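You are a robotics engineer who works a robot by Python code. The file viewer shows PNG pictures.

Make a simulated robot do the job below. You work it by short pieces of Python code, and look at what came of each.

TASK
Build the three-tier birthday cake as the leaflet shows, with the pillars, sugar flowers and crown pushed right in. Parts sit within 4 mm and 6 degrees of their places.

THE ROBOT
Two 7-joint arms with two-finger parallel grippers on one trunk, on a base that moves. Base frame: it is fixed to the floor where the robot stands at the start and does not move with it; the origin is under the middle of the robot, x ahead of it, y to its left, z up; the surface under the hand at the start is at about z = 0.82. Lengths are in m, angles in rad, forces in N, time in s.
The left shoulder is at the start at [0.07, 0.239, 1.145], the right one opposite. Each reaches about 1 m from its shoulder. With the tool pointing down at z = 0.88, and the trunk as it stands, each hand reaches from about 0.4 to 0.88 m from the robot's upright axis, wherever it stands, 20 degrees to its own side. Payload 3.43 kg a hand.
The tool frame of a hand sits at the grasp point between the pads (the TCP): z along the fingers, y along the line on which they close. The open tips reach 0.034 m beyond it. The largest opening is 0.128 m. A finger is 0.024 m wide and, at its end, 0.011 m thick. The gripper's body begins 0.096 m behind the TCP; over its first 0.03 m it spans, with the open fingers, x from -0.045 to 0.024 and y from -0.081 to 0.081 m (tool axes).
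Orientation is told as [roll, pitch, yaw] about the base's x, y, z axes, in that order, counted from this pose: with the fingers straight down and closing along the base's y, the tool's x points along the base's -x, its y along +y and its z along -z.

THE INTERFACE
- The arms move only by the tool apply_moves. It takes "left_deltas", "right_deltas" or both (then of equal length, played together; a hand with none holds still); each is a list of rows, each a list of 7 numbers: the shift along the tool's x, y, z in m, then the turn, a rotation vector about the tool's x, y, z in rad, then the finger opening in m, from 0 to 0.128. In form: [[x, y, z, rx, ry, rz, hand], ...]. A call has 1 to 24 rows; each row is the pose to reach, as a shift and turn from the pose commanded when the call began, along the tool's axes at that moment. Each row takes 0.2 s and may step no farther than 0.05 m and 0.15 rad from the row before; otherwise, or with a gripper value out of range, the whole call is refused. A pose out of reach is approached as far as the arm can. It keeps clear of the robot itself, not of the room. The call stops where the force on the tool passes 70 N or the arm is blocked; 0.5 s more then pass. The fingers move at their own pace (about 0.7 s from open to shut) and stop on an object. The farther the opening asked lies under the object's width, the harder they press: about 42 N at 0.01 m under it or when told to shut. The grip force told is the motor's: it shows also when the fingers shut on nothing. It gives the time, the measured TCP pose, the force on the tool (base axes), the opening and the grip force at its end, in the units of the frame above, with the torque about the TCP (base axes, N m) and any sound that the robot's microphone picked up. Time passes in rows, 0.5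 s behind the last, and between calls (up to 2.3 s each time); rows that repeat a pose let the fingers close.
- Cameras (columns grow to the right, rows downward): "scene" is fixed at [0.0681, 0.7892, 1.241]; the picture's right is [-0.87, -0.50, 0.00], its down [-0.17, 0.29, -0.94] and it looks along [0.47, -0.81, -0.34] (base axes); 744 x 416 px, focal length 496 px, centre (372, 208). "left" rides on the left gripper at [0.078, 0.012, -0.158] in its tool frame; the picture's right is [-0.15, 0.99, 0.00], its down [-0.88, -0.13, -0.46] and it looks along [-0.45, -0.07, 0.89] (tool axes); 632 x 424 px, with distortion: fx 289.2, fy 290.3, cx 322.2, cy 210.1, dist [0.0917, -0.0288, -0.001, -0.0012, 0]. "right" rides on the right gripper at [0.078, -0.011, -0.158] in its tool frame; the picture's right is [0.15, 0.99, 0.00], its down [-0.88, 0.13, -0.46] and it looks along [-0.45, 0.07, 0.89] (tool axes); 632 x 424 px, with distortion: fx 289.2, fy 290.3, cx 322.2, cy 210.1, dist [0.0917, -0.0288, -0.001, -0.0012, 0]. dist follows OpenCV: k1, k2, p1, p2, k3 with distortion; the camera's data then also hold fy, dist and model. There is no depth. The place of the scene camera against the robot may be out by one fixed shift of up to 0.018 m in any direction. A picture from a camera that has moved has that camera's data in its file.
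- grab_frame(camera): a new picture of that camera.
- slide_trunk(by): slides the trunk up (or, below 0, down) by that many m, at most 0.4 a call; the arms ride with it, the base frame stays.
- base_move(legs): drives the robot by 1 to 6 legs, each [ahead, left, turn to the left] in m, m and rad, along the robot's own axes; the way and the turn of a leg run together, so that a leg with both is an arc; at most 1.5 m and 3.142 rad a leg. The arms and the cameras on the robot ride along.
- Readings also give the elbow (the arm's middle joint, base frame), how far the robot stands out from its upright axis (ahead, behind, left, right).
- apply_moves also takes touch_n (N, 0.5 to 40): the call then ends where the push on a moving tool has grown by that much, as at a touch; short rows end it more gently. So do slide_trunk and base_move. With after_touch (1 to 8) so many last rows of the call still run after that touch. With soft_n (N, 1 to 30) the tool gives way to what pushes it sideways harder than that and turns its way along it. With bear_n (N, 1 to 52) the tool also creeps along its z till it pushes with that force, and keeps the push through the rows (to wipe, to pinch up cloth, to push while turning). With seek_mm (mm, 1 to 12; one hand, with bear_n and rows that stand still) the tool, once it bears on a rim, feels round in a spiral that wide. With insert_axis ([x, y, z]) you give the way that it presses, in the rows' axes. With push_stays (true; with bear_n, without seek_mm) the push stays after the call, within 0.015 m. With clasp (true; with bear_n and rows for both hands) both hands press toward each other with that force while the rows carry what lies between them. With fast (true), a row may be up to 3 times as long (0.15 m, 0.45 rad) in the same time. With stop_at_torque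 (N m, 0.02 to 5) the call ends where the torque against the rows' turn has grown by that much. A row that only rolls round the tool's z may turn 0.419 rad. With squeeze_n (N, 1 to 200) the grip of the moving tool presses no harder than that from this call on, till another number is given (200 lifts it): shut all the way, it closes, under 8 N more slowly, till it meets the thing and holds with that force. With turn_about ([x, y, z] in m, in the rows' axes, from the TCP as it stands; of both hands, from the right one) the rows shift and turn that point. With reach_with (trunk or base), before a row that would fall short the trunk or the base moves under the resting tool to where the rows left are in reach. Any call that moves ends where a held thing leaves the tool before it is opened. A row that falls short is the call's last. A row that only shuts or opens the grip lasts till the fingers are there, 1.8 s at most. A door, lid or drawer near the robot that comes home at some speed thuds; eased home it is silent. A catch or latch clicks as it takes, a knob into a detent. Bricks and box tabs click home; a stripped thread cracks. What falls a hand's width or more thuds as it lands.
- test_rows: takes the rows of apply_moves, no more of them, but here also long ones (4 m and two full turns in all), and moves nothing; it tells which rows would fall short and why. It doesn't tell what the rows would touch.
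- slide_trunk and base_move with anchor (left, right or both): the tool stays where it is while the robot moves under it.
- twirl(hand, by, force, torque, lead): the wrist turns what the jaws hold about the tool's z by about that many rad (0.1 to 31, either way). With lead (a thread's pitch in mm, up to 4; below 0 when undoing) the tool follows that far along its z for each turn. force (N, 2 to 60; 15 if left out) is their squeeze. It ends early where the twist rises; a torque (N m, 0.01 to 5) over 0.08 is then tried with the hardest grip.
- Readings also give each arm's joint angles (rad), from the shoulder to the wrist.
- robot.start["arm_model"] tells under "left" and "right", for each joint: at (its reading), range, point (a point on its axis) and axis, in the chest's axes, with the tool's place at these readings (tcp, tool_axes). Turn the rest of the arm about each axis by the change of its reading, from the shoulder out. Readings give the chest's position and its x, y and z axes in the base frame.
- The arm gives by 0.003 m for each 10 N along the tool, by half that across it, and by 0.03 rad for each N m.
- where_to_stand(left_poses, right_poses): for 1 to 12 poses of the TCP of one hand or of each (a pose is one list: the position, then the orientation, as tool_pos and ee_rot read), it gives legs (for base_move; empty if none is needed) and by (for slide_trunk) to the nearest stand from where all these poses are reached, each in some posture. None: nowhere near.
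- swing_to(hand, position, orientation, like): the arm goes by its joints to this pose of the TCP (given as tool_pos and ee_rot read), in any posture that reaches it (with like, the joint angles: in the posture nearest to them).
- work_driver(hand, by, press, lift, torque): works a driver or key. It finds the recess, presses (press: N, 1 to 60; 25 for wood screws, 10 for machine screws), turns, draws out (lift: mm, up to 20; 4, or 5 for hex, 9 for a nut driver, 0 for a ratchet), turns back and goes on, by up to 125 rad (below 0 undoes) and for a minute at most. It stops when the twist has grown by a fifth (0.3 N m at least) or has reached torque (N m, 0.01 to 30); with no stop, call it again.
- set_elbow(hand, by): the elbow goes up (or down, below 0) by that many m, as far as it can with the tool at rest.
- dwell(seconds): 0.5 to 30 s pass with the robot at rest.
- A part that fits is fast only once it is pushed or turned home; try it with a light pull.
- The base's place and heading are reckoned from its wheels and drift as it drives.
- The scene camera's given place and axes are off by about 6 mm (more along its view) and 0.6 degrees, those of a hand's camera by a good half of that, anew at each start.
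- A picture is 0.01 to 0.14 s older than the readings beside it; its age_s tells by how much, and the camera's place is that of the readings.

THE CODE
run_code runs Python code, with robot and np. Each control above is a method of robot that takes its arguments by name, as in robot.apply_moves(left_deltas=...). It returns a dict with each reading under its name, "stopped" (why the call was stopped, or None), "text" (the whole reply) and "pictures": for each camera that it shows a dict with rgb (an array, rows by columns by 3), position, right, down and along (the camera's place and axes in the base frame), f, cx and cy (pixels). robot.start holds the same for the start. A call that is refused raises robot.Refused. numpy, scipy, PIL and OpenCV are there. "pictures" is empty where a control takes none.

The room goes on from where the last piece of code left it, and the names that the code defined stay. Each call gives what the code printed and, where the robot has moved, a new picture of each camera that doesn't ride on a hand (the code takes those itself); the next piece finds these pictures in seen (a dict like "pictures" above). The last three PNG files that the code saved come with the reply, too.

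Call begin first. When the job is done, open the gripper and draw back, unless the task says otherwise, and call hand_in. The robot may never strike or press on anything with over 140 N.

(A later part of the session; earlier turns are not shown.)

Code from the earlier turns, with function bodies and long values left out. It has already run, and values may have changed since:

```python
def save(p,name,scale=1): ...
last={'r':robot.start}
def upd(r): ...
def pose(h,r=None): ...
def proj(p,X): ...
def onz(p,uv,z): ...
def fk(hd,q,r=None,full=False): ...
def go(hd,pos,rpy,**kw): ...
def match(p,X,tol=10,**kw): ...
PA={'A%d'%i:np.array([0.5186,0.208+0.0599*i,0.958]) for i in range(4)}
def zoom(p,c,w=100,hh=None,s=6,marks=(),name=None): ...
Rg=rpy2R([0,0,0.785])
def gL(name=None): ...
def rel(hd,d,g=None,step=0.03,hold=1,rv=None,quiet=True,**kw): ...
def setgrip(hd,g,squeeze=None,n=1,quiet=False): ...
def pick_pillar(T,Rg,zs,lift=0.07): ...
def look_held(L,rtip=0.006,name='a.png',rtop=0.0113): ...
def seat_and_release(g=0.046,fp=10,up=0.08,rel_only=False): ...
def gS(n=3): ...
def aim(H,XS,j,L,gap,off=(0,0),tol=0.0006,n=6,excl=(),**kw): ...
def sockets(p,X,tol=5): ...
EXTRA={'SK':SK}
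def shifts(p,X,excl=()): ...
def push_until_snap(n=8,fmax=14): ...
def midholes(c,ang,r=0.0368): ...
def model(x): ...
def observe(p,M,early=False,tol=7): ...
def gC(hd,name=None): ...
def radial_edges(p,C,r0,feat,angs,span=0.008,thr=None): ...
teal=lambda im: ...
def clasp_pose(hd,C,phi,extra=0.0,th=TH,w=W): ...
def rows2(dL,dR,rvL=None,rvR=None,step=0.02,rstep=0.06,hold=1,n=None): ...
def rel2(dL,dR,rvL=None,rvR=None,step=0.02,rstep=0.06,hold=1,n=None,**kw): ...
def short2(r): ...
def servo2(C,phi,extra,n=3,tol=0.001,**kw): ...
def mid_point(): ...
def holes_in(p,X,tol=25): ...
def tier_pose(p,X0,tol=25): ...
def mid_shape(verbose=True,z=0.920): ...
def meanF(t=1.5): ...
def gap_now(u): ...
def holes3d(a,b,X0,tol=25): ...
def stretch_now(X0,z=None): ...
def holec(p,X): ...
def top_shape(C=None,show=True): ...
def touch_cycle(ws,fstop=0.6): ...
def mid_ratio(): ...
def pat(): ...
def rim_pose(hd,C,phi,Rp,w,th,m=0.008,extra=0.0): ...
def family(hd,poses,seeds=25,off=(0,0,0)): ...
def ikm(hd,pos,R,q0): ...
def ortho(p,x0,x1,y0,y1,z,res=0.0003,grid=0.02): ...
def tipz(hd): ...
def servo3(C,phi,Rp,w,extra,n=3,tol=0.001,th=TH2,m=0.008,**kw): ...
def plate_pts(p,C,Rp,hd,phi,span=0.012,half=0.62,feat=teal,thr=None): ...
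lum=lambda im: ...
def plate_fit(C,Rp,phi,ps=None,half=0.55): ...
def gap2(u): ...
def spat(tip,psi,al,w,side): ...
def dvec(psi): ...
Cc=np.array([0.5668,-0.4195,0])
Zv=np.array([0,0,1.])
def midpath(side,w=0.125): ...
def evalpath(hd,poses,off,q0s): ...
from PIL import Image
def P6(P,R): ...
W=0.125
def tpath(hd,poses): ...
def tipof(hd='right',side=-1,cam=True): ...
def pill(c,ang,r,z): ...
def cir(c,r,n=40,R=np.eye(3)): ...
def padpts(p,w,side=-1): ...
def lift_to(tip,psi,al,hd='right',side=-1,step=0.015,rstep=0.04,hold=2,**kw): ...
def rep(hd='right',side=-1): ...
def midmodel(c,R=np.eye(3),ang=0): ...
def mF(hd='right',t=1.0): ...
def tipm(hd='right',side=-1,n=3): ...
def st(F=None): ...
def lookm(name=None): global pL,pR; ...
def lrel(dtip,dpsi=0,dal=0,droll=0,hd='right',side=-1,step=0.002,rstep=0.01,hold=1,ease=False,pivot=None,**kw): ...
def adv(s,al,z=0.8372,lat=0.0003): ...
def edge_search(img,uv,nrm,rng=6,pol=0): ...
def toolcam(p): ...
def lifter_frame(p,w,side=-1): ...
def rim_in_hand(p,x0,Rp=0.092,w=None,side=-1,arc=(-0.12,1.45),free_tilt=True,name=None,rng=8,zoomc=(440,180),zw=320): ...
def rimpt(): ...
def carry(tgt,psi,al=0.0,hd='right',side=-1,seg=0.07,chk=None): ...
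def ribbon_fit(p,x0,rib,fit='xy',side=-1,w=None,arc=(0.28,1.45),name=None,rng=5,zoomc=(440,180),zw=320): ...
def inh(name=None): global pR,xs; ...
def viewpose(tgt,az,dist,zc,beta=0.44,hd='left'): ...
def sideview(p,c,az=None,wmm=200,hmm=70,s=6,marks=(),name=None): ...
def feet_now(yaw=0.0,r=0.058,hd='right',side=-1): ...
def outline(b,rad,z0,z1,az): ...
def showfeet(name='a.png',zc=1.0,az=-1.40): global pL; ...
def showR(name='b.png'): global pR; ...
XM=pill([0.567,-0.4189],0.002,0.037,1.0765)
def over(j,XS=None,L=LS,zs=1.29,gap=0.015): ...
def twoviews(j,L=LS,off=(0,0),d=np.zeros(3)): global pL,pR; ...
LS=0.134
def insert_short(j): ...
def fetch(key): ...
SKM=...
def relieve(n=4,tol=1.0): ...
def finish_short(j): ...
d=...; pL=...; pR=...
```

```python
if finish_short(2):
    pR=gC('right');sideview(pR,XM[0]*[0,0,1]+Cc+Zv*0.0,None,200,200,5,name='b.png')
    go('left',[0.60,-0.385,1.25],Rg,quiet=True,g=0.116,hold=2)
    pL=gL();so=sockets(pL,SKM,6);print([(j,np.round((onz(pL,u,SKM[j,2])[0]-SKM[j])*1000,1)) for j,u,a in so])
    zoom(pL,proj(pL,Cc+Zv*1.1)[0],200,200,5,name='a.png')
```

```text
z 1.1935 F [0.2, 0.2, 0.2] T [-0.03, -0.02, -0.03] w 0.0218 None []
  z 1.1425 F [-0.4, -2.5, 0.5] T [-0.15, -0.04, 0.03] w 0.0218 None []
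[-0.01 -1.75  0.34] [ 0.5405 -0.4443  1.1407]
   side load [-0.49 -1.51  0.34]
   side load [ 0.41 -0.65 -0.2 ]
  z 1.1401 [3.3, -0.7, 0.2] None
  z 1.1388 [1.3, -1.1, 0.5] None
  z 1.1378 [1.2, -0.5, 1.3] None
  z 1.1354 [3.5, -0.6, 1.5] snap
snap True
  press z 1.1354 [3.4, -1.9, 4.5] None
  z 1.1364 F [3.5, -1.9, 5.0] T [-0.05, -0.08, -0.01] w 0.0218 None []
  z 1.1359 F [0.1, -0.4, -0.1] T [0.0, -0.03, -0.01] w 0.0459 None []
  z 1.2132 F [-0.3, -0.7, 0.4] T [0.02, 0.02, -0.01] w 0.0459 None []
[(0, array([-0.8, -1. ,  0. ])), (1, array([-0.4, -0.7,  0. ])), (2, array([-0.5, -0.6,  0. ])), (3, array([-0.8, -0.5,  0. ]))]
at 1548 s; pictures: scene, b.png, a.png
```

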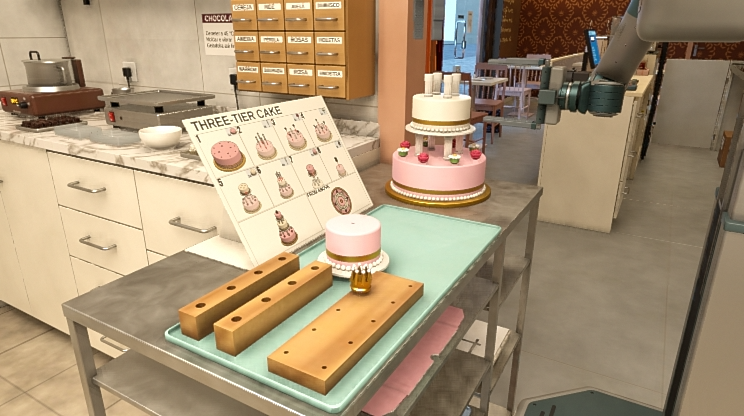

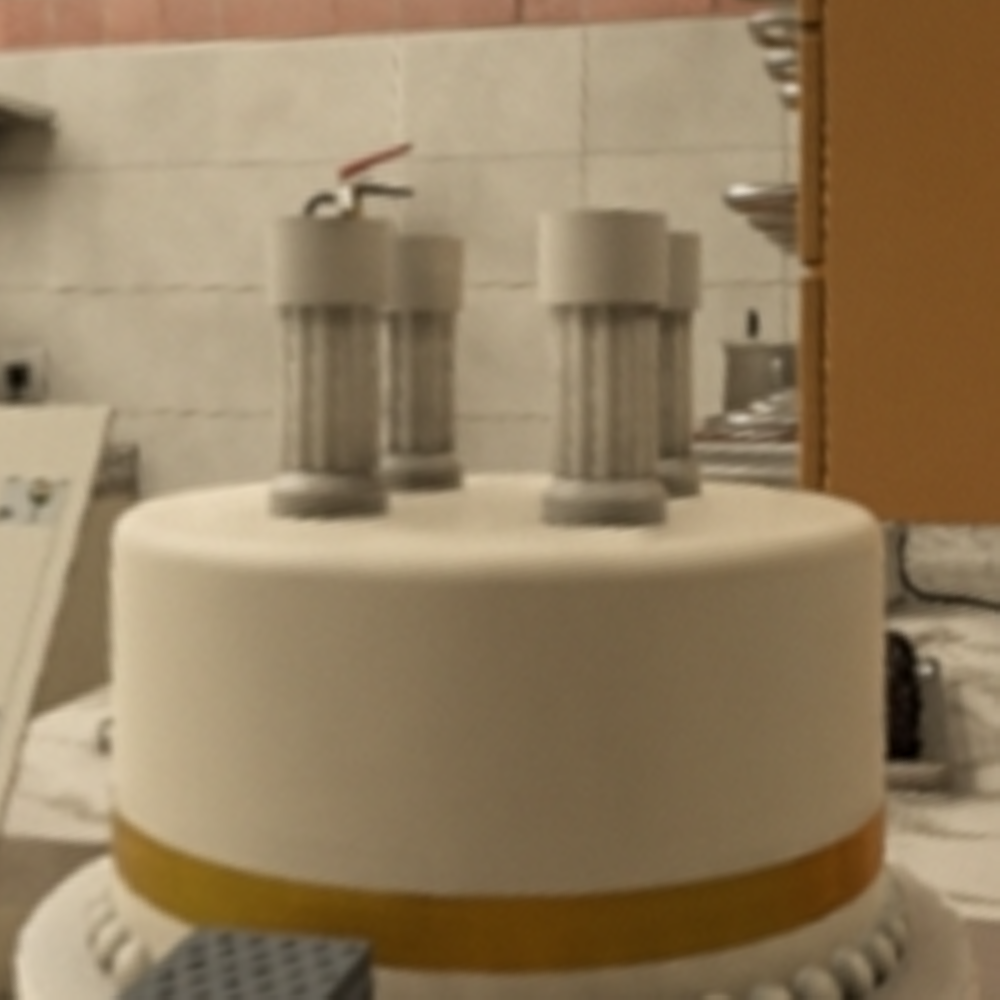

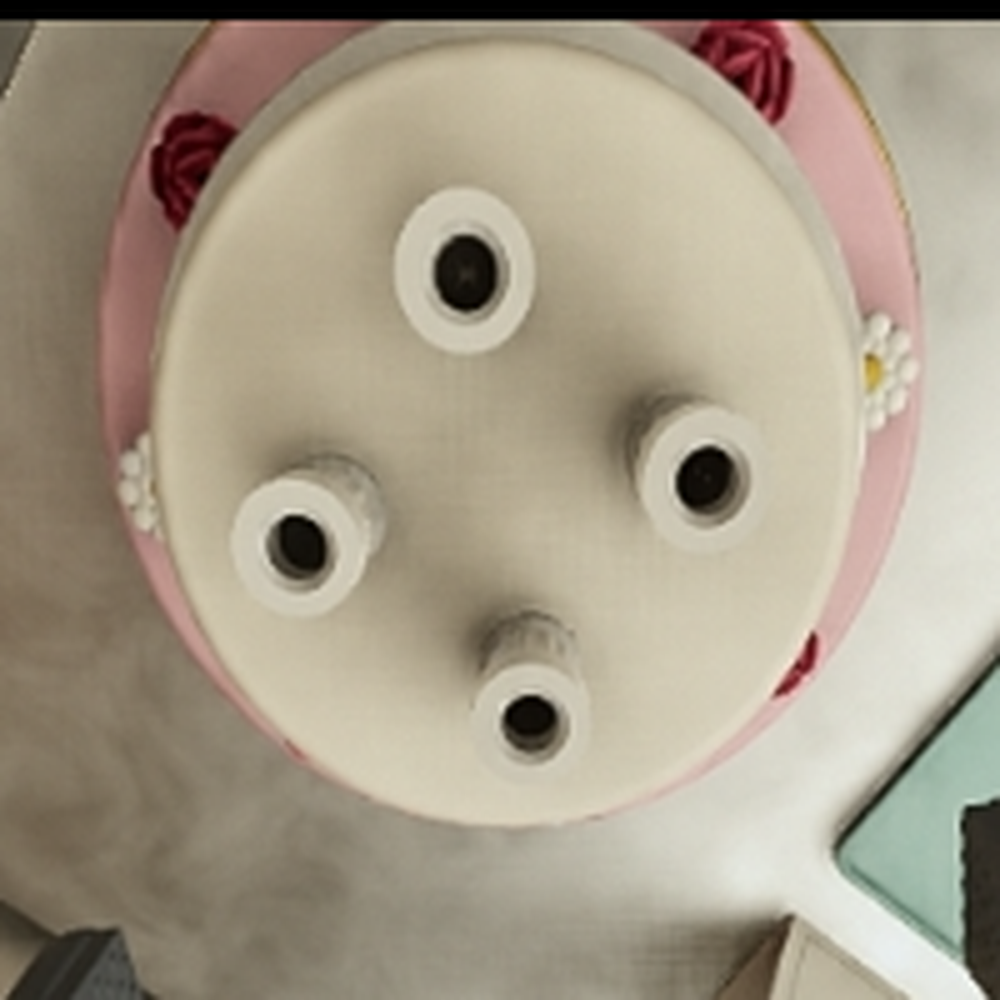

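```python
go('left',[0.53,-0.1,1.27],Rg,quiet=True)
r=go('left',[0.46,0.22,1.22],[0,0,-1.2],quiet=True);print(r['left_joint angles'])
Tc=np.array([0.5102,0.1022,0])
def axpose(tip,psi,al=0): return spat(tip,psi,al,0.0,-1)
wp=[spat([0.43,-0.25,1.02],0.3,0,W,-1),spat([0.40,0.0,0.95],0.5,0,W,-1),axpose([0.385,0.045,0.95],0.5),axpose([0.385,0.045,0.87],0.5)]
print(tpath('right',wp))
print(robot.where_to_stand(right_poses=[P6(P,R) for P,R in wp])['text'])
```

```text
[1.855, 1.429, -1.792, 2.012, 1.627, -1.606, -0.62]
right hand would fall short: row 3, 4 (row 3: the arm would meet the robot's body; short by 0.056 m and 0.0 rad; no clear posture reaches the last pose from here; it does with the base 0.071 m ahead and 0.071 to the left; it does with the tool turned by [-0.175, 0.332, 0.367] rad about the base axes; with reach_with the robot looks for a place from which the rows are in reach)
legs: [[-0.075, 0.075, 0.0]]
by: -0.1
at 1556 s; pictures: scene
```

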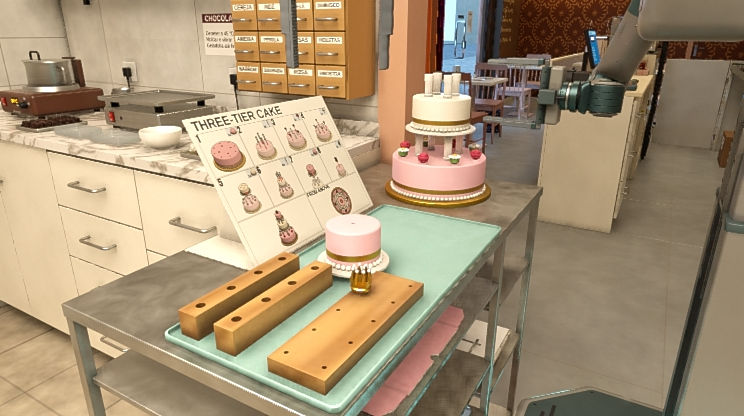

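```python
for az in (0.1,0.3):
  for beta in (0.3,0.45):
    P3,R3=viewpose(Tc,az,0.31,0.875,beta)
    Pv3=P3+Zv*0.15
    print(az,beta,np.round(P3,3),tpath('left',[(Pv3,R3),(P3,R3)]))
    q,e,m_=ikm('left',P3,R3,np.array(last['r']['left_joint angles']));print(np.round(q,2),round(e,3),round(m_,2))
for psi,ty in ((0.7,-0.02),(0.8,-0.03),(0.65,-0.03)):
    wp=[spat([0.43,-0.25,1.02],0.3,0,W,-1),spat([0.40,ty-0.02,0.95],psi,0,W,-1),axpose([0.38,ty,0.95],psi),axpose([0.38,ty,0.87],psi)]
    print(psi,tpath('right',wp))
```

```text
0.1 0.3 [0.376 0.077 0.903] left hand would fall short: row 1 (row 1: joint 4 at its end (1 is at the shoulder); short by 0.095 m and 0.698 rad; another posture of the arm reaches the last pose; with reach_with the robot looks for a place from which the rows are in reach)
[-0.28  0.98 -0.94  2.01  1.94  1.08 -1.13] 0.0 0.5
0.1 0.45 [0.378 0.077 0.877] left hand would fall short: row 1 (row 1: joint 4 at its end (1 is at the shoulder); short by 0.09 m and 0.593 rad; another posture of the arm reaches the last pose; with reach_with the robot looks for a place from which the rows are in reach)
[-0.22  1.   -0.98  2.02  2.14  1.04 -1.21] 0.0 0.49
0.3 0.3 [0.384 0.051 0.903] left hand would fall short: row 1, 2 (row 1: joint 4 at its end (1 is at the shoulder); short by 0.129 m and 0.977 rad; another posture of the arm reaches the last pose; with reach_with the robot looks for a place from which the rows are in reach)
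[-0.37  0.74 -0.74  2.03 -1.14 -1.14  1.78] 0.0 0.48
0.3 0.45 [0.386 0.051 0.877] left hand would fall short: row 1, 2 (row 1: joint 4 at its end (1 is at the shoulder); short by 0.129 m and 0.873 rad; another posture of the arm reaches the last pose; with reach_with the robot looks for a place from which the rows are in reach)
[-0.33  0.75 -0.74  2.04 -0.94 -1.11  1.69] 0.0 0.47
0.7 every row is in reach
0.8 every row is in reach
0.65 every row is in reach
at 1556 s; pictures: scene
```

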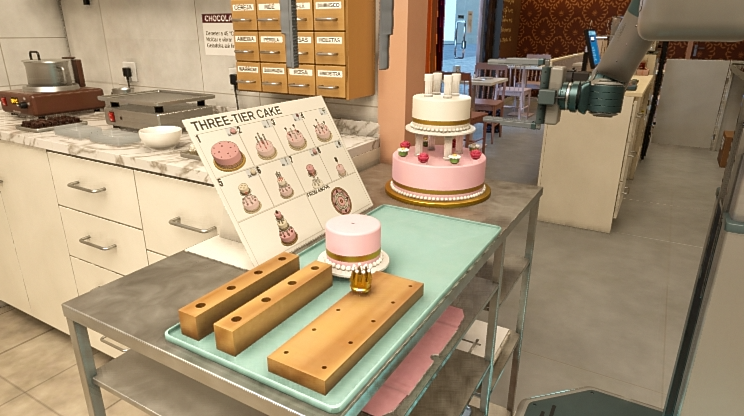

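```python
lift_to([0.43,-0.25,1.03],0.3,0,step=0.03,rstep=0.08)
lift_to([0.39,-0.05,0.96],0.8,0,step=0.03,rstep=0.08)
P,R=axpose([0.372,-0.03,0.925],0.8);r=go('right',P+Zv*0.05,R,g=0.004,quiet=True);r=go('right',P,R,quiet=True,step=0.015,hold=2);print(r['stopped'],r['right_joint angles'])
pL=gL();pR=gC('right');save(pL,'l.png',2)
sideview(pR,Tc+Zv*0.85,None,170,110,6,name='a.png');print(pR['position'])
```

```text
None [0.489, 0.087, -1.941, 1.566, -1.274, -1.084, 0.281]
[ 0.2973 -0.2137  0.939 ]
at 1562 s; pictures: scene, l.png, a.png
```

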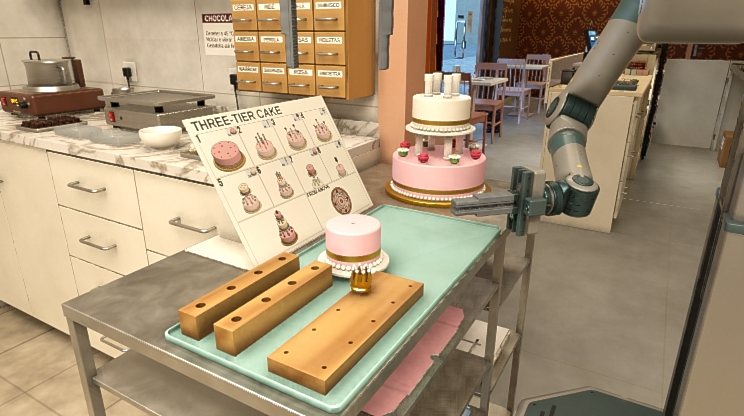

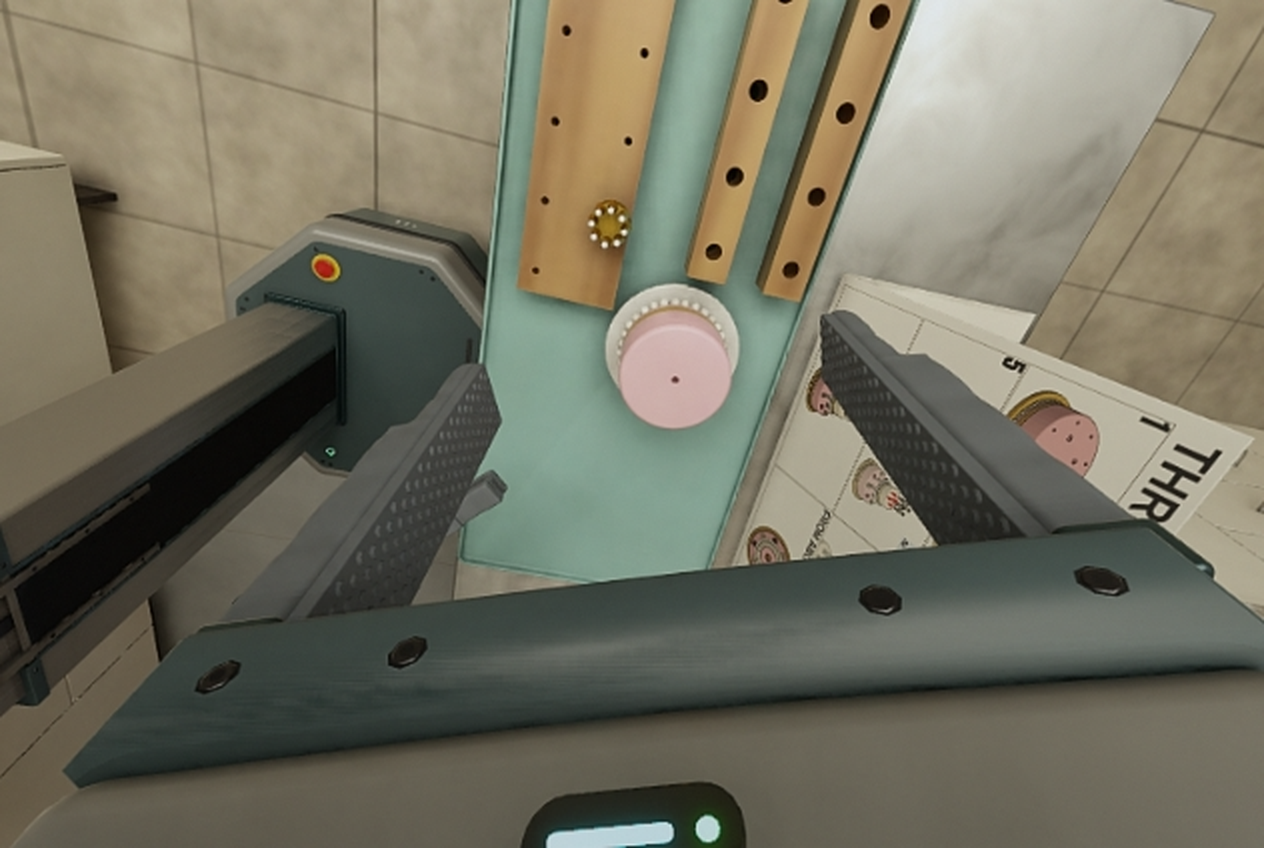

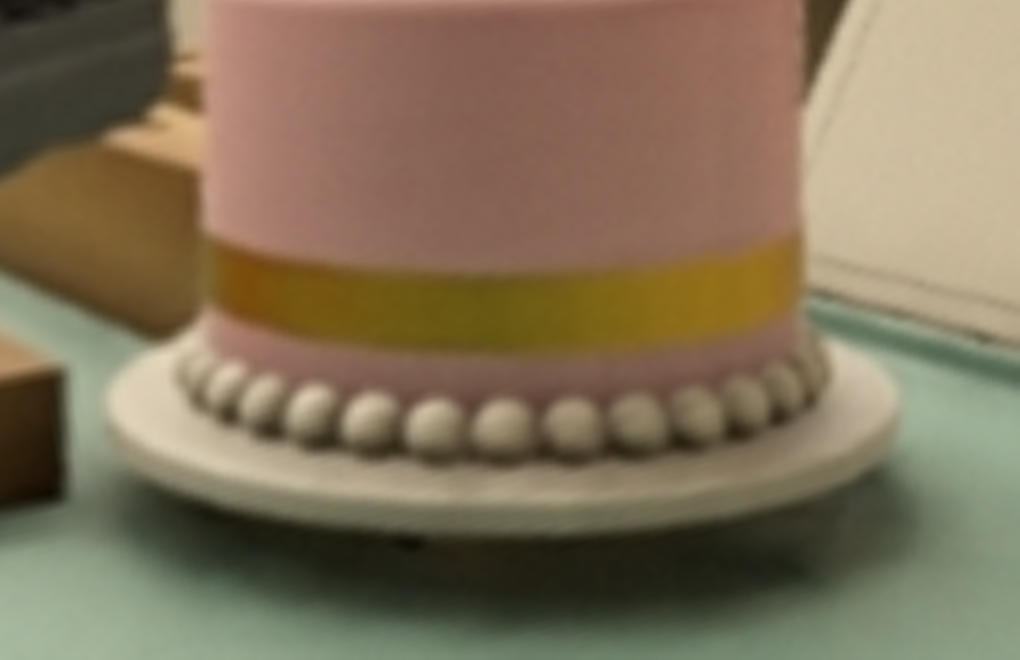

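```python
r=rel('right',[0,0,-0.055],step=0.004,touch_n=4,hold=2);print(r['stopped'],mF())
def avg(hd,n=6):
    ps=[gC(hd) for i in range(n)];p=dict(ps[0]);p['rgb']=np.mean([q['rgb'].astype(float) for q in ps],0).round().astype(np.uint8)
    p['position']=np.mean([q['position'] for q in ps],0);return p
pR=avg('right');print(pR['position'])
im,topx=sideview(pR,Tc+Zv*0.84,None,150,60,8)
Image.fromarray((255*(im/255.)**0.6).astype(np.uint8)).save('a.png');pF=pR
```

```text
None [ 0.03 -0.22  0.08]
[ 0.2969 -0.2152  0.8839]
at 1567 s; pictures: scene, a.png
```

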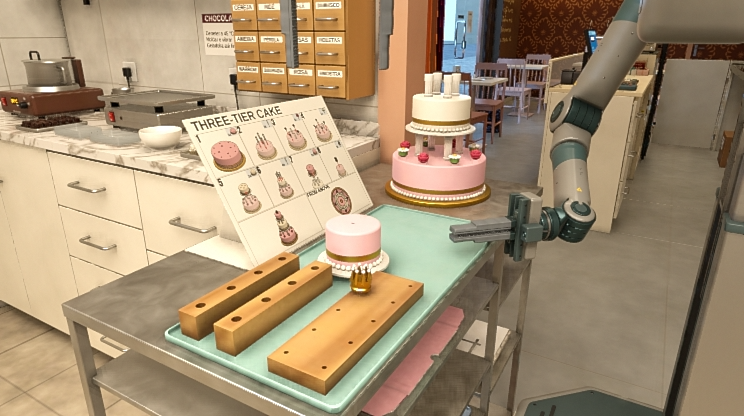

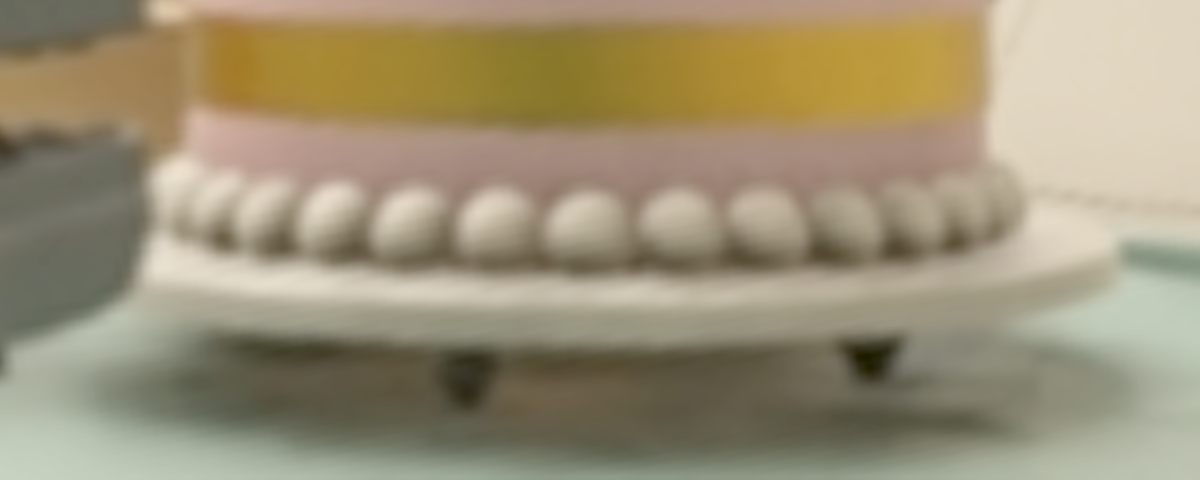

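```python
r=rel('right',[0,0,0.10],step=0.02,hold=1)
PT=np.radians(78.5);dT=dvec(PT);lT=np.cross(Zv,dT)
C2=np.array([0.5665,-0.4195,0])
setgrip('right',W,quiet=True)
pick=[spat(Tc-0.085*dT+Zv*0.97,PT,0.3,W,-1),spat(Tc-0.08*dT+Zv*0.836,PT,0.33,W,-1),spat(Tc+0.028*dT+Zv*0.836,PT,0.16,W,-1),spat(Tc+0.028*dT+Zv*0.86,PT,0,W,-1),spat(Tc+0.028*dT+Zv*1.0,PT,0,W,-1)]
for nm,ps in (('front',0.0),('right',np.pi/2)):
    pl=[spat([0.53,-0.1,1.17],(PT+ps)/2 if ps==0 else PT,0,W,-1),spat(C2+0.025*dvec(ps)+Zv*1.17,ps,0,W,-1),spat(C2+0.025*dvec(ps)+Zv*1.125,ps,0,W,-1),spat(C2-0.075*dvec(ps)+Zv*1.125,ps,0,W,-1)]
    print(nm,tpath('right',pick+pl))
    sc,qs=evalpath('right',pick+pl,(0,0,0),[last['r']['right_joint angles']]);print(sc)
    for q in qs:
        pts=fk('right',q,full=True)[2];print('  ',np.round(q,2),'elbow',np.round(pts[3],2),'wrist',np.round(pts[5],2))
```

```text
front right hand would fall short: row 3, 9 (row 3: the arm would meet the robot's body; short by 0.024 m and 0.035 rad; the last pose is in reach with the trunk moved by -0.5 m; with reach_with the robot looks for a place from which the rows are in reach)
-2.420800693028626
   [ 0.78  0.12 -1.44  1.61  0.63 -0.34 -1.4 ] elbow [ 0.37 -0.55  1.12] wrist [ 0.45 -0.22  1.11]
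   [ 0.76  0.03 -1.66  1.24  0.34 -0.01 -1.1 ] elbow [ 0.36 -0.51  1.11] wrist [ 0.45 -0.21  0.98]
   [ 0.66 -0.28 -1.5   0.68 -0.01  0.36 -0.91] elbow [ 0.32 -0.38  1.11] wrist [ 0.46 -0.12  0.94]
   [ 0.64 -0.27 -1.49  0.64  0.17  0.55 -1.1 ] elbow [ 0.31 -0.38  1.1 ] wrist [ 0.46 -0.13  0.92]
   [ 0.75 -0.09 -1.45  1.25  0.32  0.1  -1.16] elbow [ 0.36 -0.45  1.12] wrist [ 0.46 -0.13  1.06]
   [ 0.62  0.18 -1.27  2.22 -0.47 -1.07 -0.62] elbow [ 0.33 -0.57  1.08] wrist [ 0.32 -0.27  1.23]
   [ 0.16  0.27 -0.65  2.44 -0.66 -1.16 -0.88] elbow [ 0.16 -0.62  1.01] wrist [ 0.32 -0.42  1.23]
   [ 0.1   0.33 -0.68  2.36 -0.76 -1.07 -0.73] elbow [ 0.14 -0.65  1.02] wrist [ 0.32 -0.42  1.19]
   [-0.05  0.4  -0.86  2.49 -1.07 -1.13 -0.61] elbow [ 0.07 -0.67  1.02] wrist [ 0.23 -0.41  1.17]
right right hand would fall short: row 3 (row 3: the arm would meet the robot's body; short by 0.024 m and 0.035 rad; another posture of the arm reaches the last pose; with reach_with the robot looks for a place from which the rows are in reach)
0.11405965121768352
   [ 0.78  0.12 -1.44  1.61  0.63 -0.34 -1.4 ] elbow [ 0.37 -0.55  1.12] wrist [ 0.45 -0.22  1.11]
   [ 0.76  0.03 -1.66  1.24  0.34 -0.01 -1.1 ] elbow [ 0.36 -0.51  1.11] wrist [ 0.45 -0.21  0.98]
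   [ 0.66 -0.28 -1.5   0.68 -0.01  0.36 -0.91] elbow [ 0.32 -0.38  1.11] wrist [ 0.46 -0.12  0.94]
   [ 0.64 -0.27 -1.49  0.64  0.17  0.55 -1.1 ] elbow [ 0.31 -0.38  1.1 ] wrist [ 0.46 -0.13  0.92]
   [ 0.75 -0.09 -1.45  1.25  0.32  0.1  -1.16] elbow [ 0.36 -0.45  1.12] wrist [ 0.46 -0.13  1.06]
   [ 0.95  0.47 -1.33  1.99  0.75 -0.16 -1.29] elbow [ 0.4  -0.69  1.2 ] wrist [ 0.48 -0.36  1.23]
   [ 0.44  0.38 -0.03  1.73  1.94 -1.48 -2.57] elbow [ 0.27 -0.68  1.08] wrist [ 0.57 -0.66  1.23]
   [ 0.39  0.36 -0.03  1.66  1.92 -1.51 -2.67] elbow [ 0.25 -0.67  1.06] wrist [ 0.57 -0.66  1.19]
   [ 0.4   0.48  0.07  1.53  2.05 -1.64 -2.75] elbow [ 0.25 -0.73  1.09] wrist [ 0.57 -0.76  1.19]
at 1570 s; pictures: scene
```

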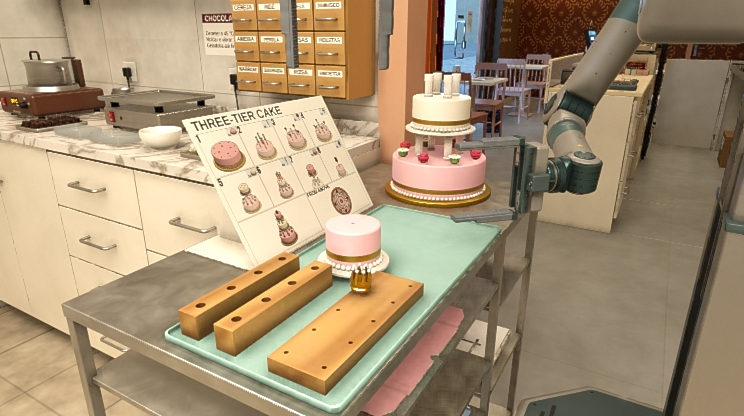

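```python
W2=0.10
def toppath(w=W2):
    return [spat(Tc-0.085*dT+Zv*0.97,PT,0.3,w,-1),spat(Tc-0.08*dT+Zv*0.836,PT,0.33,w,-1),spat(Tc+0.028*dT+Zv*0.836,PT,0.16,w,-1),spat(Tc+0.028*dT+Zv*0.88,PT,0,w,-1),
            spat([0.52,-0.02,1.0],0.9,0,w,-1),spat([0.53,-0.15,1.17],0.5,0,w,-1),spat(C2+0.025*dvec(0)+Zv*1.17,0,0,w,-1),spat(C2+0.025*dvec(0)+Zv*1.125,0,0,w,-1),spat(C2-0.075*dvec(0)+Zv*1.125,0,0,w,-1)]
tp_=toppath()
print(robot.where_to_stand(right_poses=[P6(P,R) for P,R in tp_])['text'])
qn=np.array(last['r']['right_joint angles']);print(qn,last['r']['right_elbow'])
for bx,by,bz in ((-0.15,0.25,-0.1),(-0.1,0.25,-0.05),(-0.1,0.15,-0.05),(-0.15,0.15,-0.12),(-0.05,0.25,0),(-0.1,0.32,-0.03),(-0.05,0.15,0)):
    sc,qs=evalpath('right',tp_,(bx,by,bz),[[0.9,0.2,-1.9,1.6,0.3,-0.8,-0.8]]);print(bx,by,bz,round(sc,2))
    for k in (1,2,4,7,8):
        pts=fk('right',qs[k],full=True)[2]+[bx,by,bz];print('    ',k,np.round(qs[k],2),'elbow',np.round(pts[3],2),'wrist',np.round(pts[5],2))
```

```text
legs: []
by: -0.5
[ 0.51   0.113 -1.899  1.723 -1.187 -1.086  0.136] [0.2669, -0.5433, 1.042]
-0.15 0.25 -0.1 0.16
     1 [ 0.73  0.44 -1.11  1.36 -1.14  0.59  0.28] elbow [ 0.2  -0.43  1.03] wrist [ 0.45 -0.21  0.97]
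     2 [ 0.79  0.23 -1.23  1.09 -0.64  0.54 -0.21] elbow [ 0.23 -0.34  1.03] wrist [ 0.46 -0.12  0.93]
     4 [ 0.61  0.61 -1.    1.86  0.18 -0.14 -0.92] elbow [ 0.15 -0.5   1.03] wrist [ 0.35 -0.23  1.05]
     7 [ 0.35  0.82 -0.3   2.08 -0.07 -0.75 -0.66] elbow [ 0.05 -0.58  1.05] wrist [ 0.32 -0.42  1.17]
     8 [ 0.1   1.01 -0.25  2.35 -0.23 -0.85 -0.39] elbow [-0.03 -0.64  1.09] wrist [ 0.22 -0.42  1.17]
-0.1 0.25 -0.05 0.11
     1 [ 0.61  0.45 -1.11  1.41 -1.15  0.54  0.2 ] elbow [ 0.21 -0.44  1.06] wrist [ 0.45 -0.21  0.97]
     2 [ 0.67  0.24 -1.22  1.13 -0.63  0.51 -0.31] elbow [ 0.24 -0.35  1.05] wrist [ 0.46 -0.12  0.93]
     4 [ 0.44  0.61 -0.96  1.9  -0.05 -0.11 -0.82] elbow [ 0.14 -0.5   1.05] wrist [ 0.35 -0.23  1.05]
     7 [ 0.19  0.94 -0.39  2.15 -0.35 -0.73 -0.32] elbow [ 0.05 -0.62  1.12] wrist [ 0.32 -0.42  1.17]
     8 [ 0.03  1.23 -0.53  2.39 -0.64 -0.95  0.08] elbow [ 0.   -0.67  1.21] wrist [ 0.22 -0.42  1.17]
-0.1 0.15 -0.05 0.03
     1 [ 0.69  0.29 -1.25  1.32 -1.21  0.4   0.3 ] elbow [ 0.25 -0.47  1.06] wrist [ 0.45 -0.21  0.97]
     2 [ 0.75  0.04 -1.37  0.95 -0.38  0.44 -0.49] elbow [ 0.27 -0.36  1.06] wrist [ 0.46 -0.12  0.93]
     4 [ 0.51  0.42 -1.07  1.84 -0.33 -0.24 -0.61] elbow [ 0.18 -0.52  1.03] wrist [ 0.35 -0.23  1.05]
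     7 [ 0.22  0.57 -0.35  2.22 -0.3  -0.86 -0.75] elbow [ 0.08 -0.6   1.02] wrist [ 0.32 -0.42  1.17]
     8 [-0.02  0.59 -0.27  2.48 -0.36 -0.92 -0.76] elbow [-0.01 -0.61  1.01] wrist [ 0.22 -0.42  1.17]
-0.15 0.15 -0.12 -2.51
     1 [ 0.66  0.2  -0.92  1.33  1.58 -0.69 -2.61] elbow [ 0.2  -0.44  0.98] wrist [ 0.45 -0.21  0.97]
     2 [ 0.59 -0.13 -0.61  0.99  1.58 -0.79 -2.98] elbow [ 0.18 -0.3   0.97] wrist [ 0.46 -0.12  0.93]
     4 [ 0.69  0.42 -1.08  1.83 -0.03 -0.31 -0.75] elbow [ 0.19 -0.52  1.  ] wrist [ 0.35 -0.23  1.05]
     7 [ 0.44  0.56 -0.36  2.16 -0.13 -0.97 -0.85] elbow [ 0.11 -0.59  0.98] wrist [ 0.32 -0.42  1.17]
     8 [ 0.23  0.52 -0.21  2.45 -0.11 -1.09 -0.97] elbow [ 0.04 -0.58  0.94] wrist [ 0.22 -0.42  1.17]
-0.05 0.25 0 0.08
     1 [ 0.49  0.45 -1.1   1.42 -1.13  0.5   0.08] elbow [ 0.22 -0.44  1.08] wrist [ 0.45 -0.21  0.97]
     2 [ 0.56  0.24 -1.22  1.13 -0.58  0.51 -0.46] elbow [ 0.26 -0.35  1.07] wrist [ 0.46 -0.12  0.93]
     4 [ 0.27  0.59 -0.91  1.91 -0.44 -0.04 -0.56] elbow [ 0.14 -0.49  1.07] wrist [ 0.35 -0.23  1.05]
     7 [ 0.11  1.08 -0.58  2.19 -0.69 -0.81  0.06] elbow [ 0.07 -0.65  1.21] wrist [ 0.32 -0.42  1.17]
     8 [-0.05  1.29 -0.72  2.4  -0.93 -1.05  0.3 ] elbow [ 0.04 -0.68  1.28] wrist [ 0.22 -0.42  1.17]
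-0.1 0.32 -0.03 0.19
     1 [ 0.55  0.53 -1.02  1.37 -1.04  0.66  0.03] elbow [ 0.18 -0.4   1.07] wrist [ 0.45 -0.21  0.97]
     2 [ 0.61  0.33 -1.13  1.12 -0.65  0.64 -0.35] elbow [ 0.22 -0.32  1.06] wrist [ 0.46 -0.12  0.93]
     4 [ 0.35  0.7  -0.85  1.86 -0.68  0.07 -0.17] elbow [ 0.11 -0.46  1.08] wrist [ 0.35 -0.23  1.05]
     7 [ 0.27  1.2  -0.63  2.03 -0.64 -0.67  0.21] elbow [ 0.04 -0.6   1.23] wrist [ 0.32 -0.42  1.17]
     8 [ 0.14  1.46 -0.8   2.26 -0.87 -0.93  0.52] elbow [ 0.   -0.63  1.33] wrist [ 0.22 -0.42  1.17]
-0.05 0.15 0 0.02
     1 [ 0.58  0.29 -1.25  1.33 -1.2   0.36  0.18] elbow [ 0.26 -0.47  1.08] wrist [ 0.45 -0.21  0.97]
     2 [ 0.65  0.04 -1.37  0.95 -0.32  0.44 -0.65] elbow [ 0.28 -0.36  1.08] wrist [ 0.46 -0.12  0.93]
     4 [ 0.37  0.41 -1.07  1.84 -0.67 -0.2  -0.39] elbow [ 0.18 -0.52  1.05] wrist [ 0.35 -0.23  1.05]
     7 [ 0.06  0.65 -0.42  2.26 -0.53 -0.82 -0.52] elbow [ 0.07 -0.63  1.08] wrist [ 0.32 -0.42  1.17]
     8 [-0.12  0.82 -0.53  2.48 -0.77 -0.98 -0.3 ] elbow [ 0.01 -0.68  1.12] wrist [ 0.22 -0.42  1.17]
at 1570 s; pictures: scene
```

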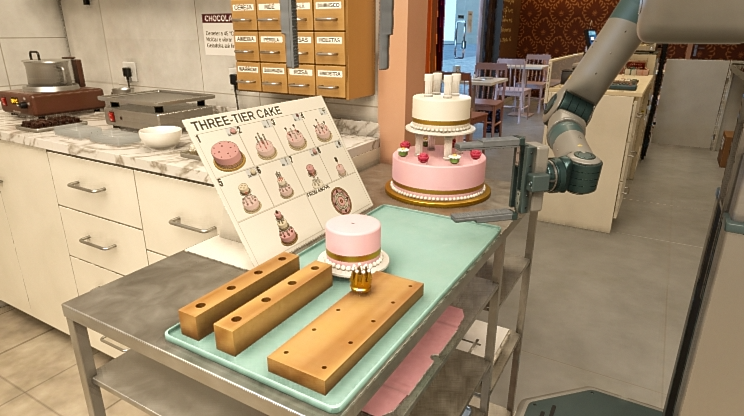

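```python
lift_to([0.40,-0.10,1.0],0.8,0,step=0.03)
r=go('left',[0.56,-0.02,1.25],[0,0,-1.2],quiet=True);print(r['left_elbow'],r['stands out'])
pL=gL();o=onz(pL,holec(pL,Tc+Zv*0.911)[0],0.911)[0] if False else None
r=upd(robot.base_move(legs=[[-0.12,0.27,0.0]]));print(r['text'])
pL=gL();save(pL,'l.png',2)
```

```text
[0.3568, 0.2531, 1.5052] [0.635, 0.299, 0.623, 0.4]
time: 1576.5
left_tool_pos: [0.4418, 0.249, 1.2479]
left_ee_rot: [-0.007, -0.005, -1.204]
left_ft_force: [0.2, 0.2, 0.5]
left_torque: [0.02, 0.04, 0.02]
left_width: 0.1156
left_finger_force: 0.0
left_joint angles: [1.869, 0.862, -1.806, 1.941, 1.752, -1.492, -0.157]
left_elbow: [0.2406, 0.5273, 1.505]
right_tool_pos: [0.2576, 0.1441, 1.0619]
right_ee_rot: [-1.573, -0.003, 2.369]
right_ft_force: [-0.2, 0.9, -0.3]
right_torque: [0.05, 0.01, 0.02]
right_width: 0.1254
right_finger_force: 0.0
right_joint angles: [0.63, 0.281, -1.871, 2.073, -1.04, -1.129, -0.035]
right_elbow: [0.1917, -0.3502, 1.0799]
trunk travel left (down, up): [-0.904, 0.036]
robot x, y, heading: [-0.1168, -0.0207, -0.002]
stands out: [0.636, 0.299, 0.622, 0.401]
chest position: [-0.1138, -0.0193, 1.4242]
chest axes: [[1.0, 0.0023, -0.0036], [-0.0023, 1.0, -0.0006], [0.0036, 0.0006, 1.0]]
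at 1577 s; pictures: scene, l.png
```

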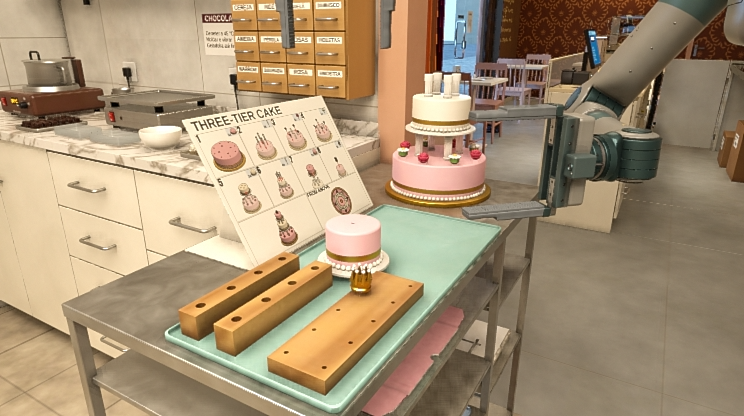

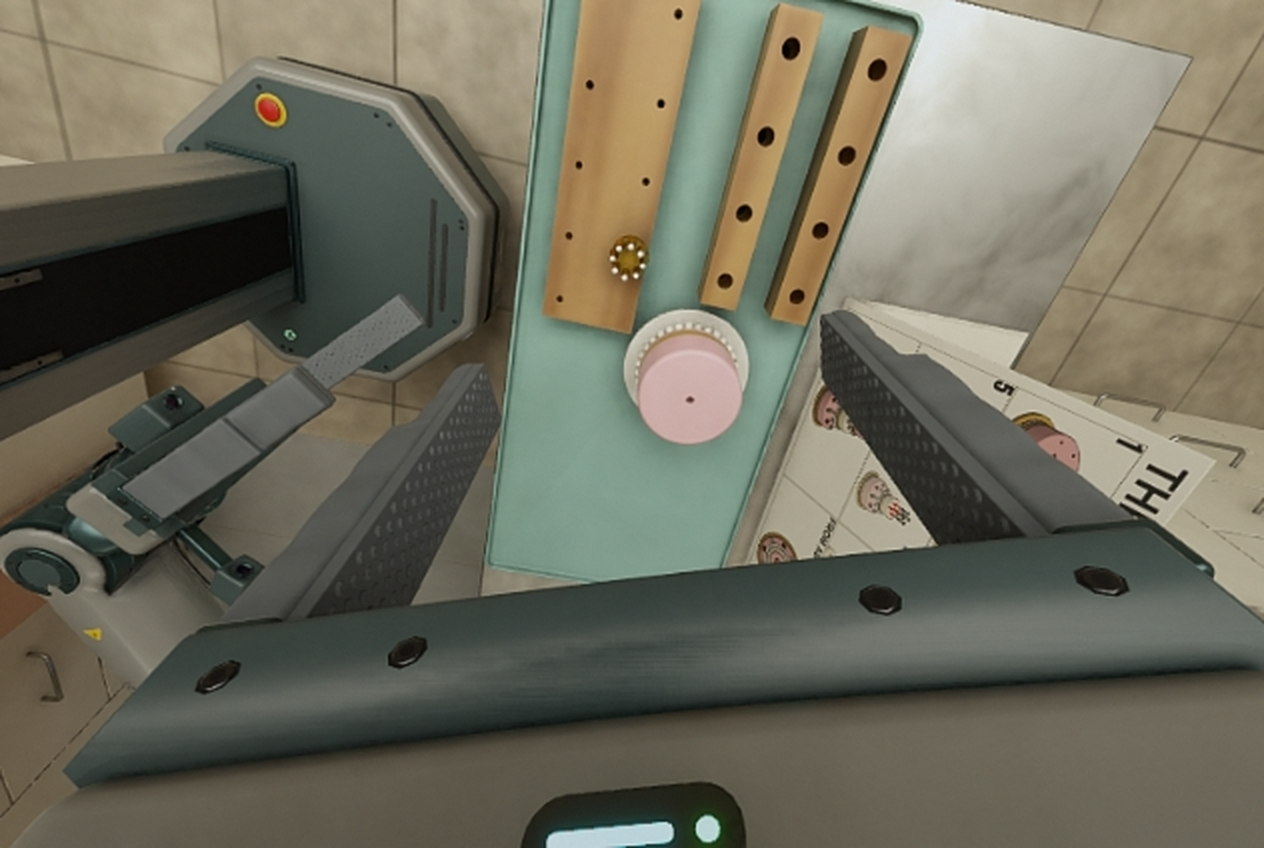

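```python
r=upd(robot.slide_trunk(by=-0.045));print(r['chest position'])
RK=np.array([[0.5186,0.208+0.0599*i,0.865] for i in range(4)]+[[0.5102,0.1022,0.911]])
def regL(X):
    ds=[]
    for k in range(3):
        p=gL();ds.append({j:onz(p,u,X[j,2])[0]-X[j] for j,u,a in match(p,X,8,amin=4)})
    return {j:np.round(np.mean([d[j] for d in ds if j in d],0)[:2]*1000,1) for j in ds[0]}
print(regL(RK))
W=W2;setgrip('right',W,quiet=True)
first=[spat([0.42,0.0,1.0],1.1,0.15,W,-1)]
print(tpath('right',first+toppath()))
```

```text
[-0.1137, -0.018, 1.3808]
{0: array([1.9, 1.8]), 1: array([1.7, 1.9]), 2: array([1.7, 1.7]), 3: array([1.9, 1.6]), 4: array([0.6, 3.7])}
every row is in reach
at 1578 s; pictures: scene
```

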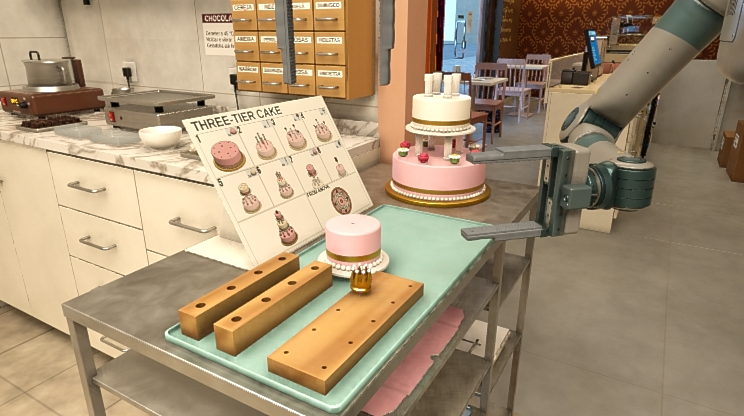

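```python
Tc=np.array([0.5110,0.1050,0]);C2=np.array([0.5683,-0.4177,0])
def jr():
    r=last['r'];print('     q',r['right_joint angles'],'elbow',r['right_elbow'],'chest z',r['chest position'][2])
for tip,psi,al in [([0.42,0.0,1.0],1.1,0.15),(Tc-0.085*dT+Zv*0.97,PT,0.2),(Tc+0.02*dT+Zv*0.96,PT,0),([0.52,-0.02,1.03],1.0,0),([0.525,-0.09,1.12],0.7,0),([0.53,-0.17,1.17],0.45,0),([0.56,-0.3,1.17],0.2,0),(C2+0.025*dvec(0)+Zv*1.17,0,0)]:
    lift_to(tip,psi,al,step=0.02,rstep=0.05);rep();jr()
pR=gC('right');PS2=pill(C2,0,0.037,1.132)
pts=np.vstack([cir(x,0.011) for x in PS2]+[cir(x,0.00585) for x in PS2]+[padpts(pR,last['r']['right_width'])])
zoom(pR,(480,210),240,240,4,marks=[proj(pR,pts)],name='a.png')
```

```text
tip [ 0.4217 -0.0011  0.9996] psi 1.099 al 0.149 roll -0.001 F [-0.4, 0.5, 0.5] T [0.06, 0.01, 0.0] None
     q [1.011, 0.794, -1.749, 2.072, -1.025, -0.335, 0.442] elbow [0.2223, -0.5433, 1.205] chest z 1.382
tip [0.4934 0.0229 0.97  ] psi 1.370 al 0.197 roll -0.001 F [0.1, 0.1, -0.2] T [0.0, 0.02, 0.0] None
     q [0.698, 0.581, -1.072, 1.632, -1.058, 0.518, 0.3] elbow [0.2042, -0.4689, 1.1033] chest z 1.3781
tip [0.5139 0.1246 0.9602] psi 1.368 al 0.001 roll 0.000 F [0.2, -0.4, 1.0] T [0.0, 0.01, 0.05] None
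     q [0.583, 0.291, -0.908, 1.377, -0.939, 0.613, -0.017] elbow [0.1982, -0.3547, 1.0423] chest z 1.3781
tip [ 0.5212 -0.0215  1.0285] psi 1.004 al 0.003 roll 0.001 F [0.0, -0.1, -0.3] T [-0.03, -0.02, 0.05] None
     q [0.595, 0.696, -1.047, 1.862, -1.016, 0.042, 0.291] elbow [0.1596, -0.5117, 1.1003] chest z 1.3781
tip [ 0.5247 -0.0898  1.1217] psi 0.698 al -0.001 roll 0.001 F [0.6, -0.9, -0.1] T [0.0, 0.0, 0.04] None
     q [0.942, 0.904, -1.431, 2.187, -0.634, -0.581, 0.133] elbow [0.1888, -0.5756, 1.2108] chest z 1.38
tip [ 0.5303 -0.1715  1.1701] psi 0.447 al -0.001 roll 0.002 F [-0.5, 0.7, 0.7] T [0.0, 0.01, 0.01] None
     q [1.005, 1.014, -1.422, 2.339, -0.483, -0.866, 0.052] elbow [0.1684, -0.6048, 1.2508] chest z 1.3797
tip [ 0.56   -0.2977  1.1673] psi 0.203 al -0.003 roll 0.001 F [0.3, 0.0, -0.7] T [0.03, -0.01, 0.03] None
     q [0.962, 1.161, -1.363, 2.285, -0.504, -0.927, 0.143] elbow [0.1196, -0.6369, 1.2703] chest z 1.3791
tip [ 0.5919 -0.4201  1.17  ] psi -0.004 al 0.001 roll 0.006 F [0.4, 0.0, 0.0] T [-0.01, -0.02, 0.02] None
     q [0.958, 1.255, -1.321, 2.147, -0.482, -0.916, 0.23] elbow [0.0902, -0.6559, 1.2933] chest z 1.3789
at 1597 s; pictures: scene, a.png
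```

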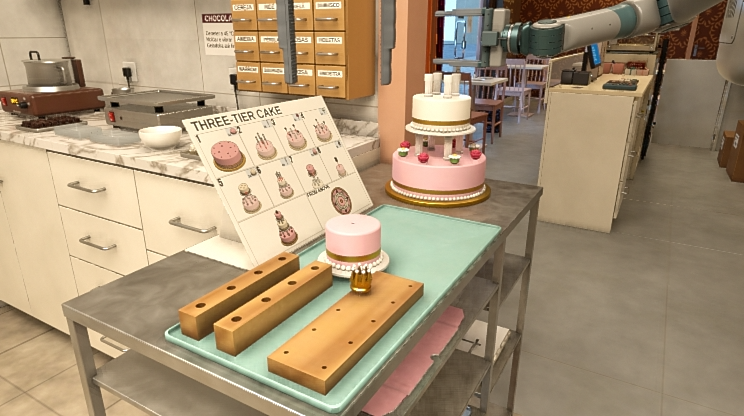

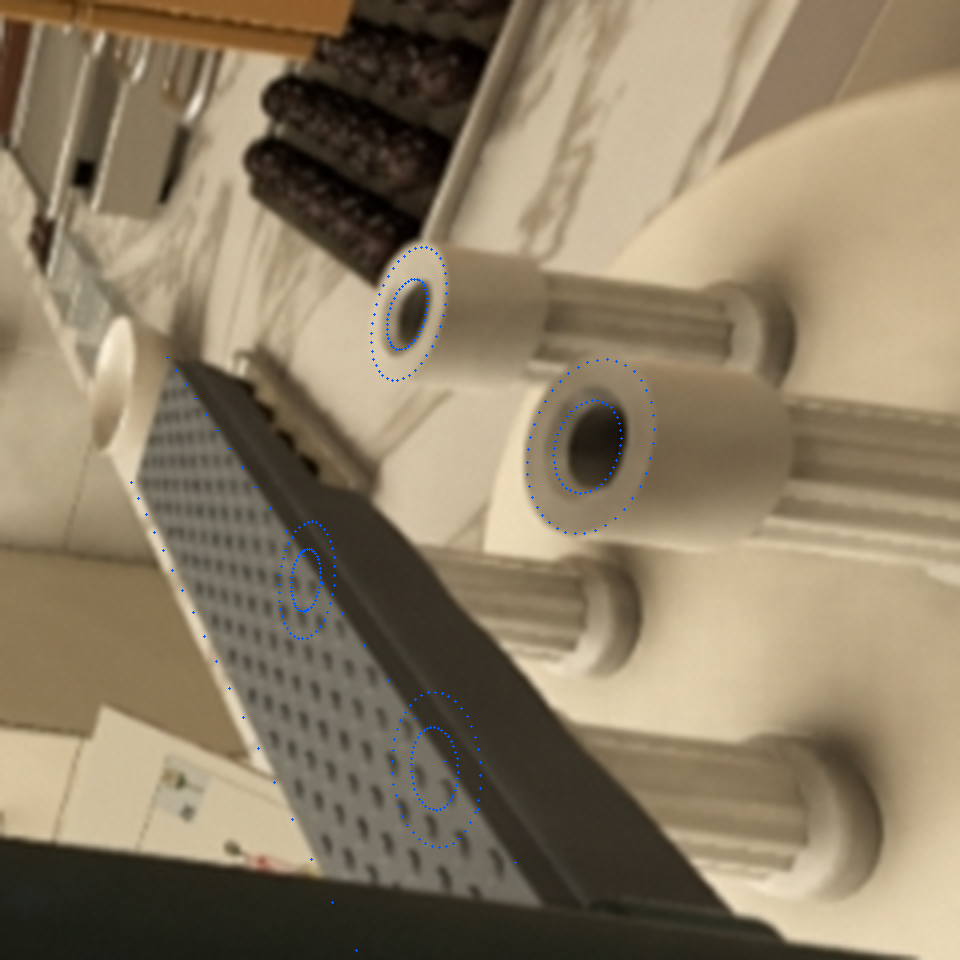

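```python
C2=np.array([0.5683,-0.4182,0])
for tip,psi,al in [([0.56,-0.3,1.17],0.2,0),([0.53,-0.17,1.17],0.45,0),([0.525,-0.09,1.12],0.7,0),([0.51,-0.03,1.02],1.0,0.1),(Tc-0.09*dT+Zv*0.95,PT,0.3),(Tc-0.09*dT+Zv*0.865,PT,0.33)]:
    lift_to(tip,psi,al,step=0.025,rstep=0.06,hold=1)
rep();jr()
r=go('left',[0.49,0.23,1.12],[0,0,-1.3],quiet=True,hold=2)
def topmodel(c,R=np.eye(3)):
    loc=lambda X:np.array(c)+np.array(X)@R.T
    return np.vstack([loc(cir([0,0,0],0.066,70)),loc(cir([0,0,0.0045],0.066,70)),loc(cir([0,0,0.074],0.049,70)),loc(cir([0,0,0.075],0.0035,10))])
T0=Tc+Zv*0.836
pR=gC('right');pL=gL()
zoom(pR,proj(pR,T0+Zv*0.03)[0],200,200,5,marks=[proj(pR,topmodel(T0))],name='a.png')
zoom(pL,proj(pL,T0)[0]+[0,20],180,180,6,marks=[proj(pL,np.vstack([topmodel(T0),padpts(pR,0.101)]))],name='b.png')
```

```text
tip [0.4923 0.0167 0.8666] psi 1.374 al 0.327 roll 0.004 F [0.6, -0.5, 0.8] T [0.01, 0.02, 0.03] None
     q [0.78, 0.546, -1.34, 1.445, -0.826, 0.442, 0.044] elbow [0.2261, -0.4548, 1.1137] chest z 1.3787
at 1609 s; pictures: scene, a.png, b.png
```

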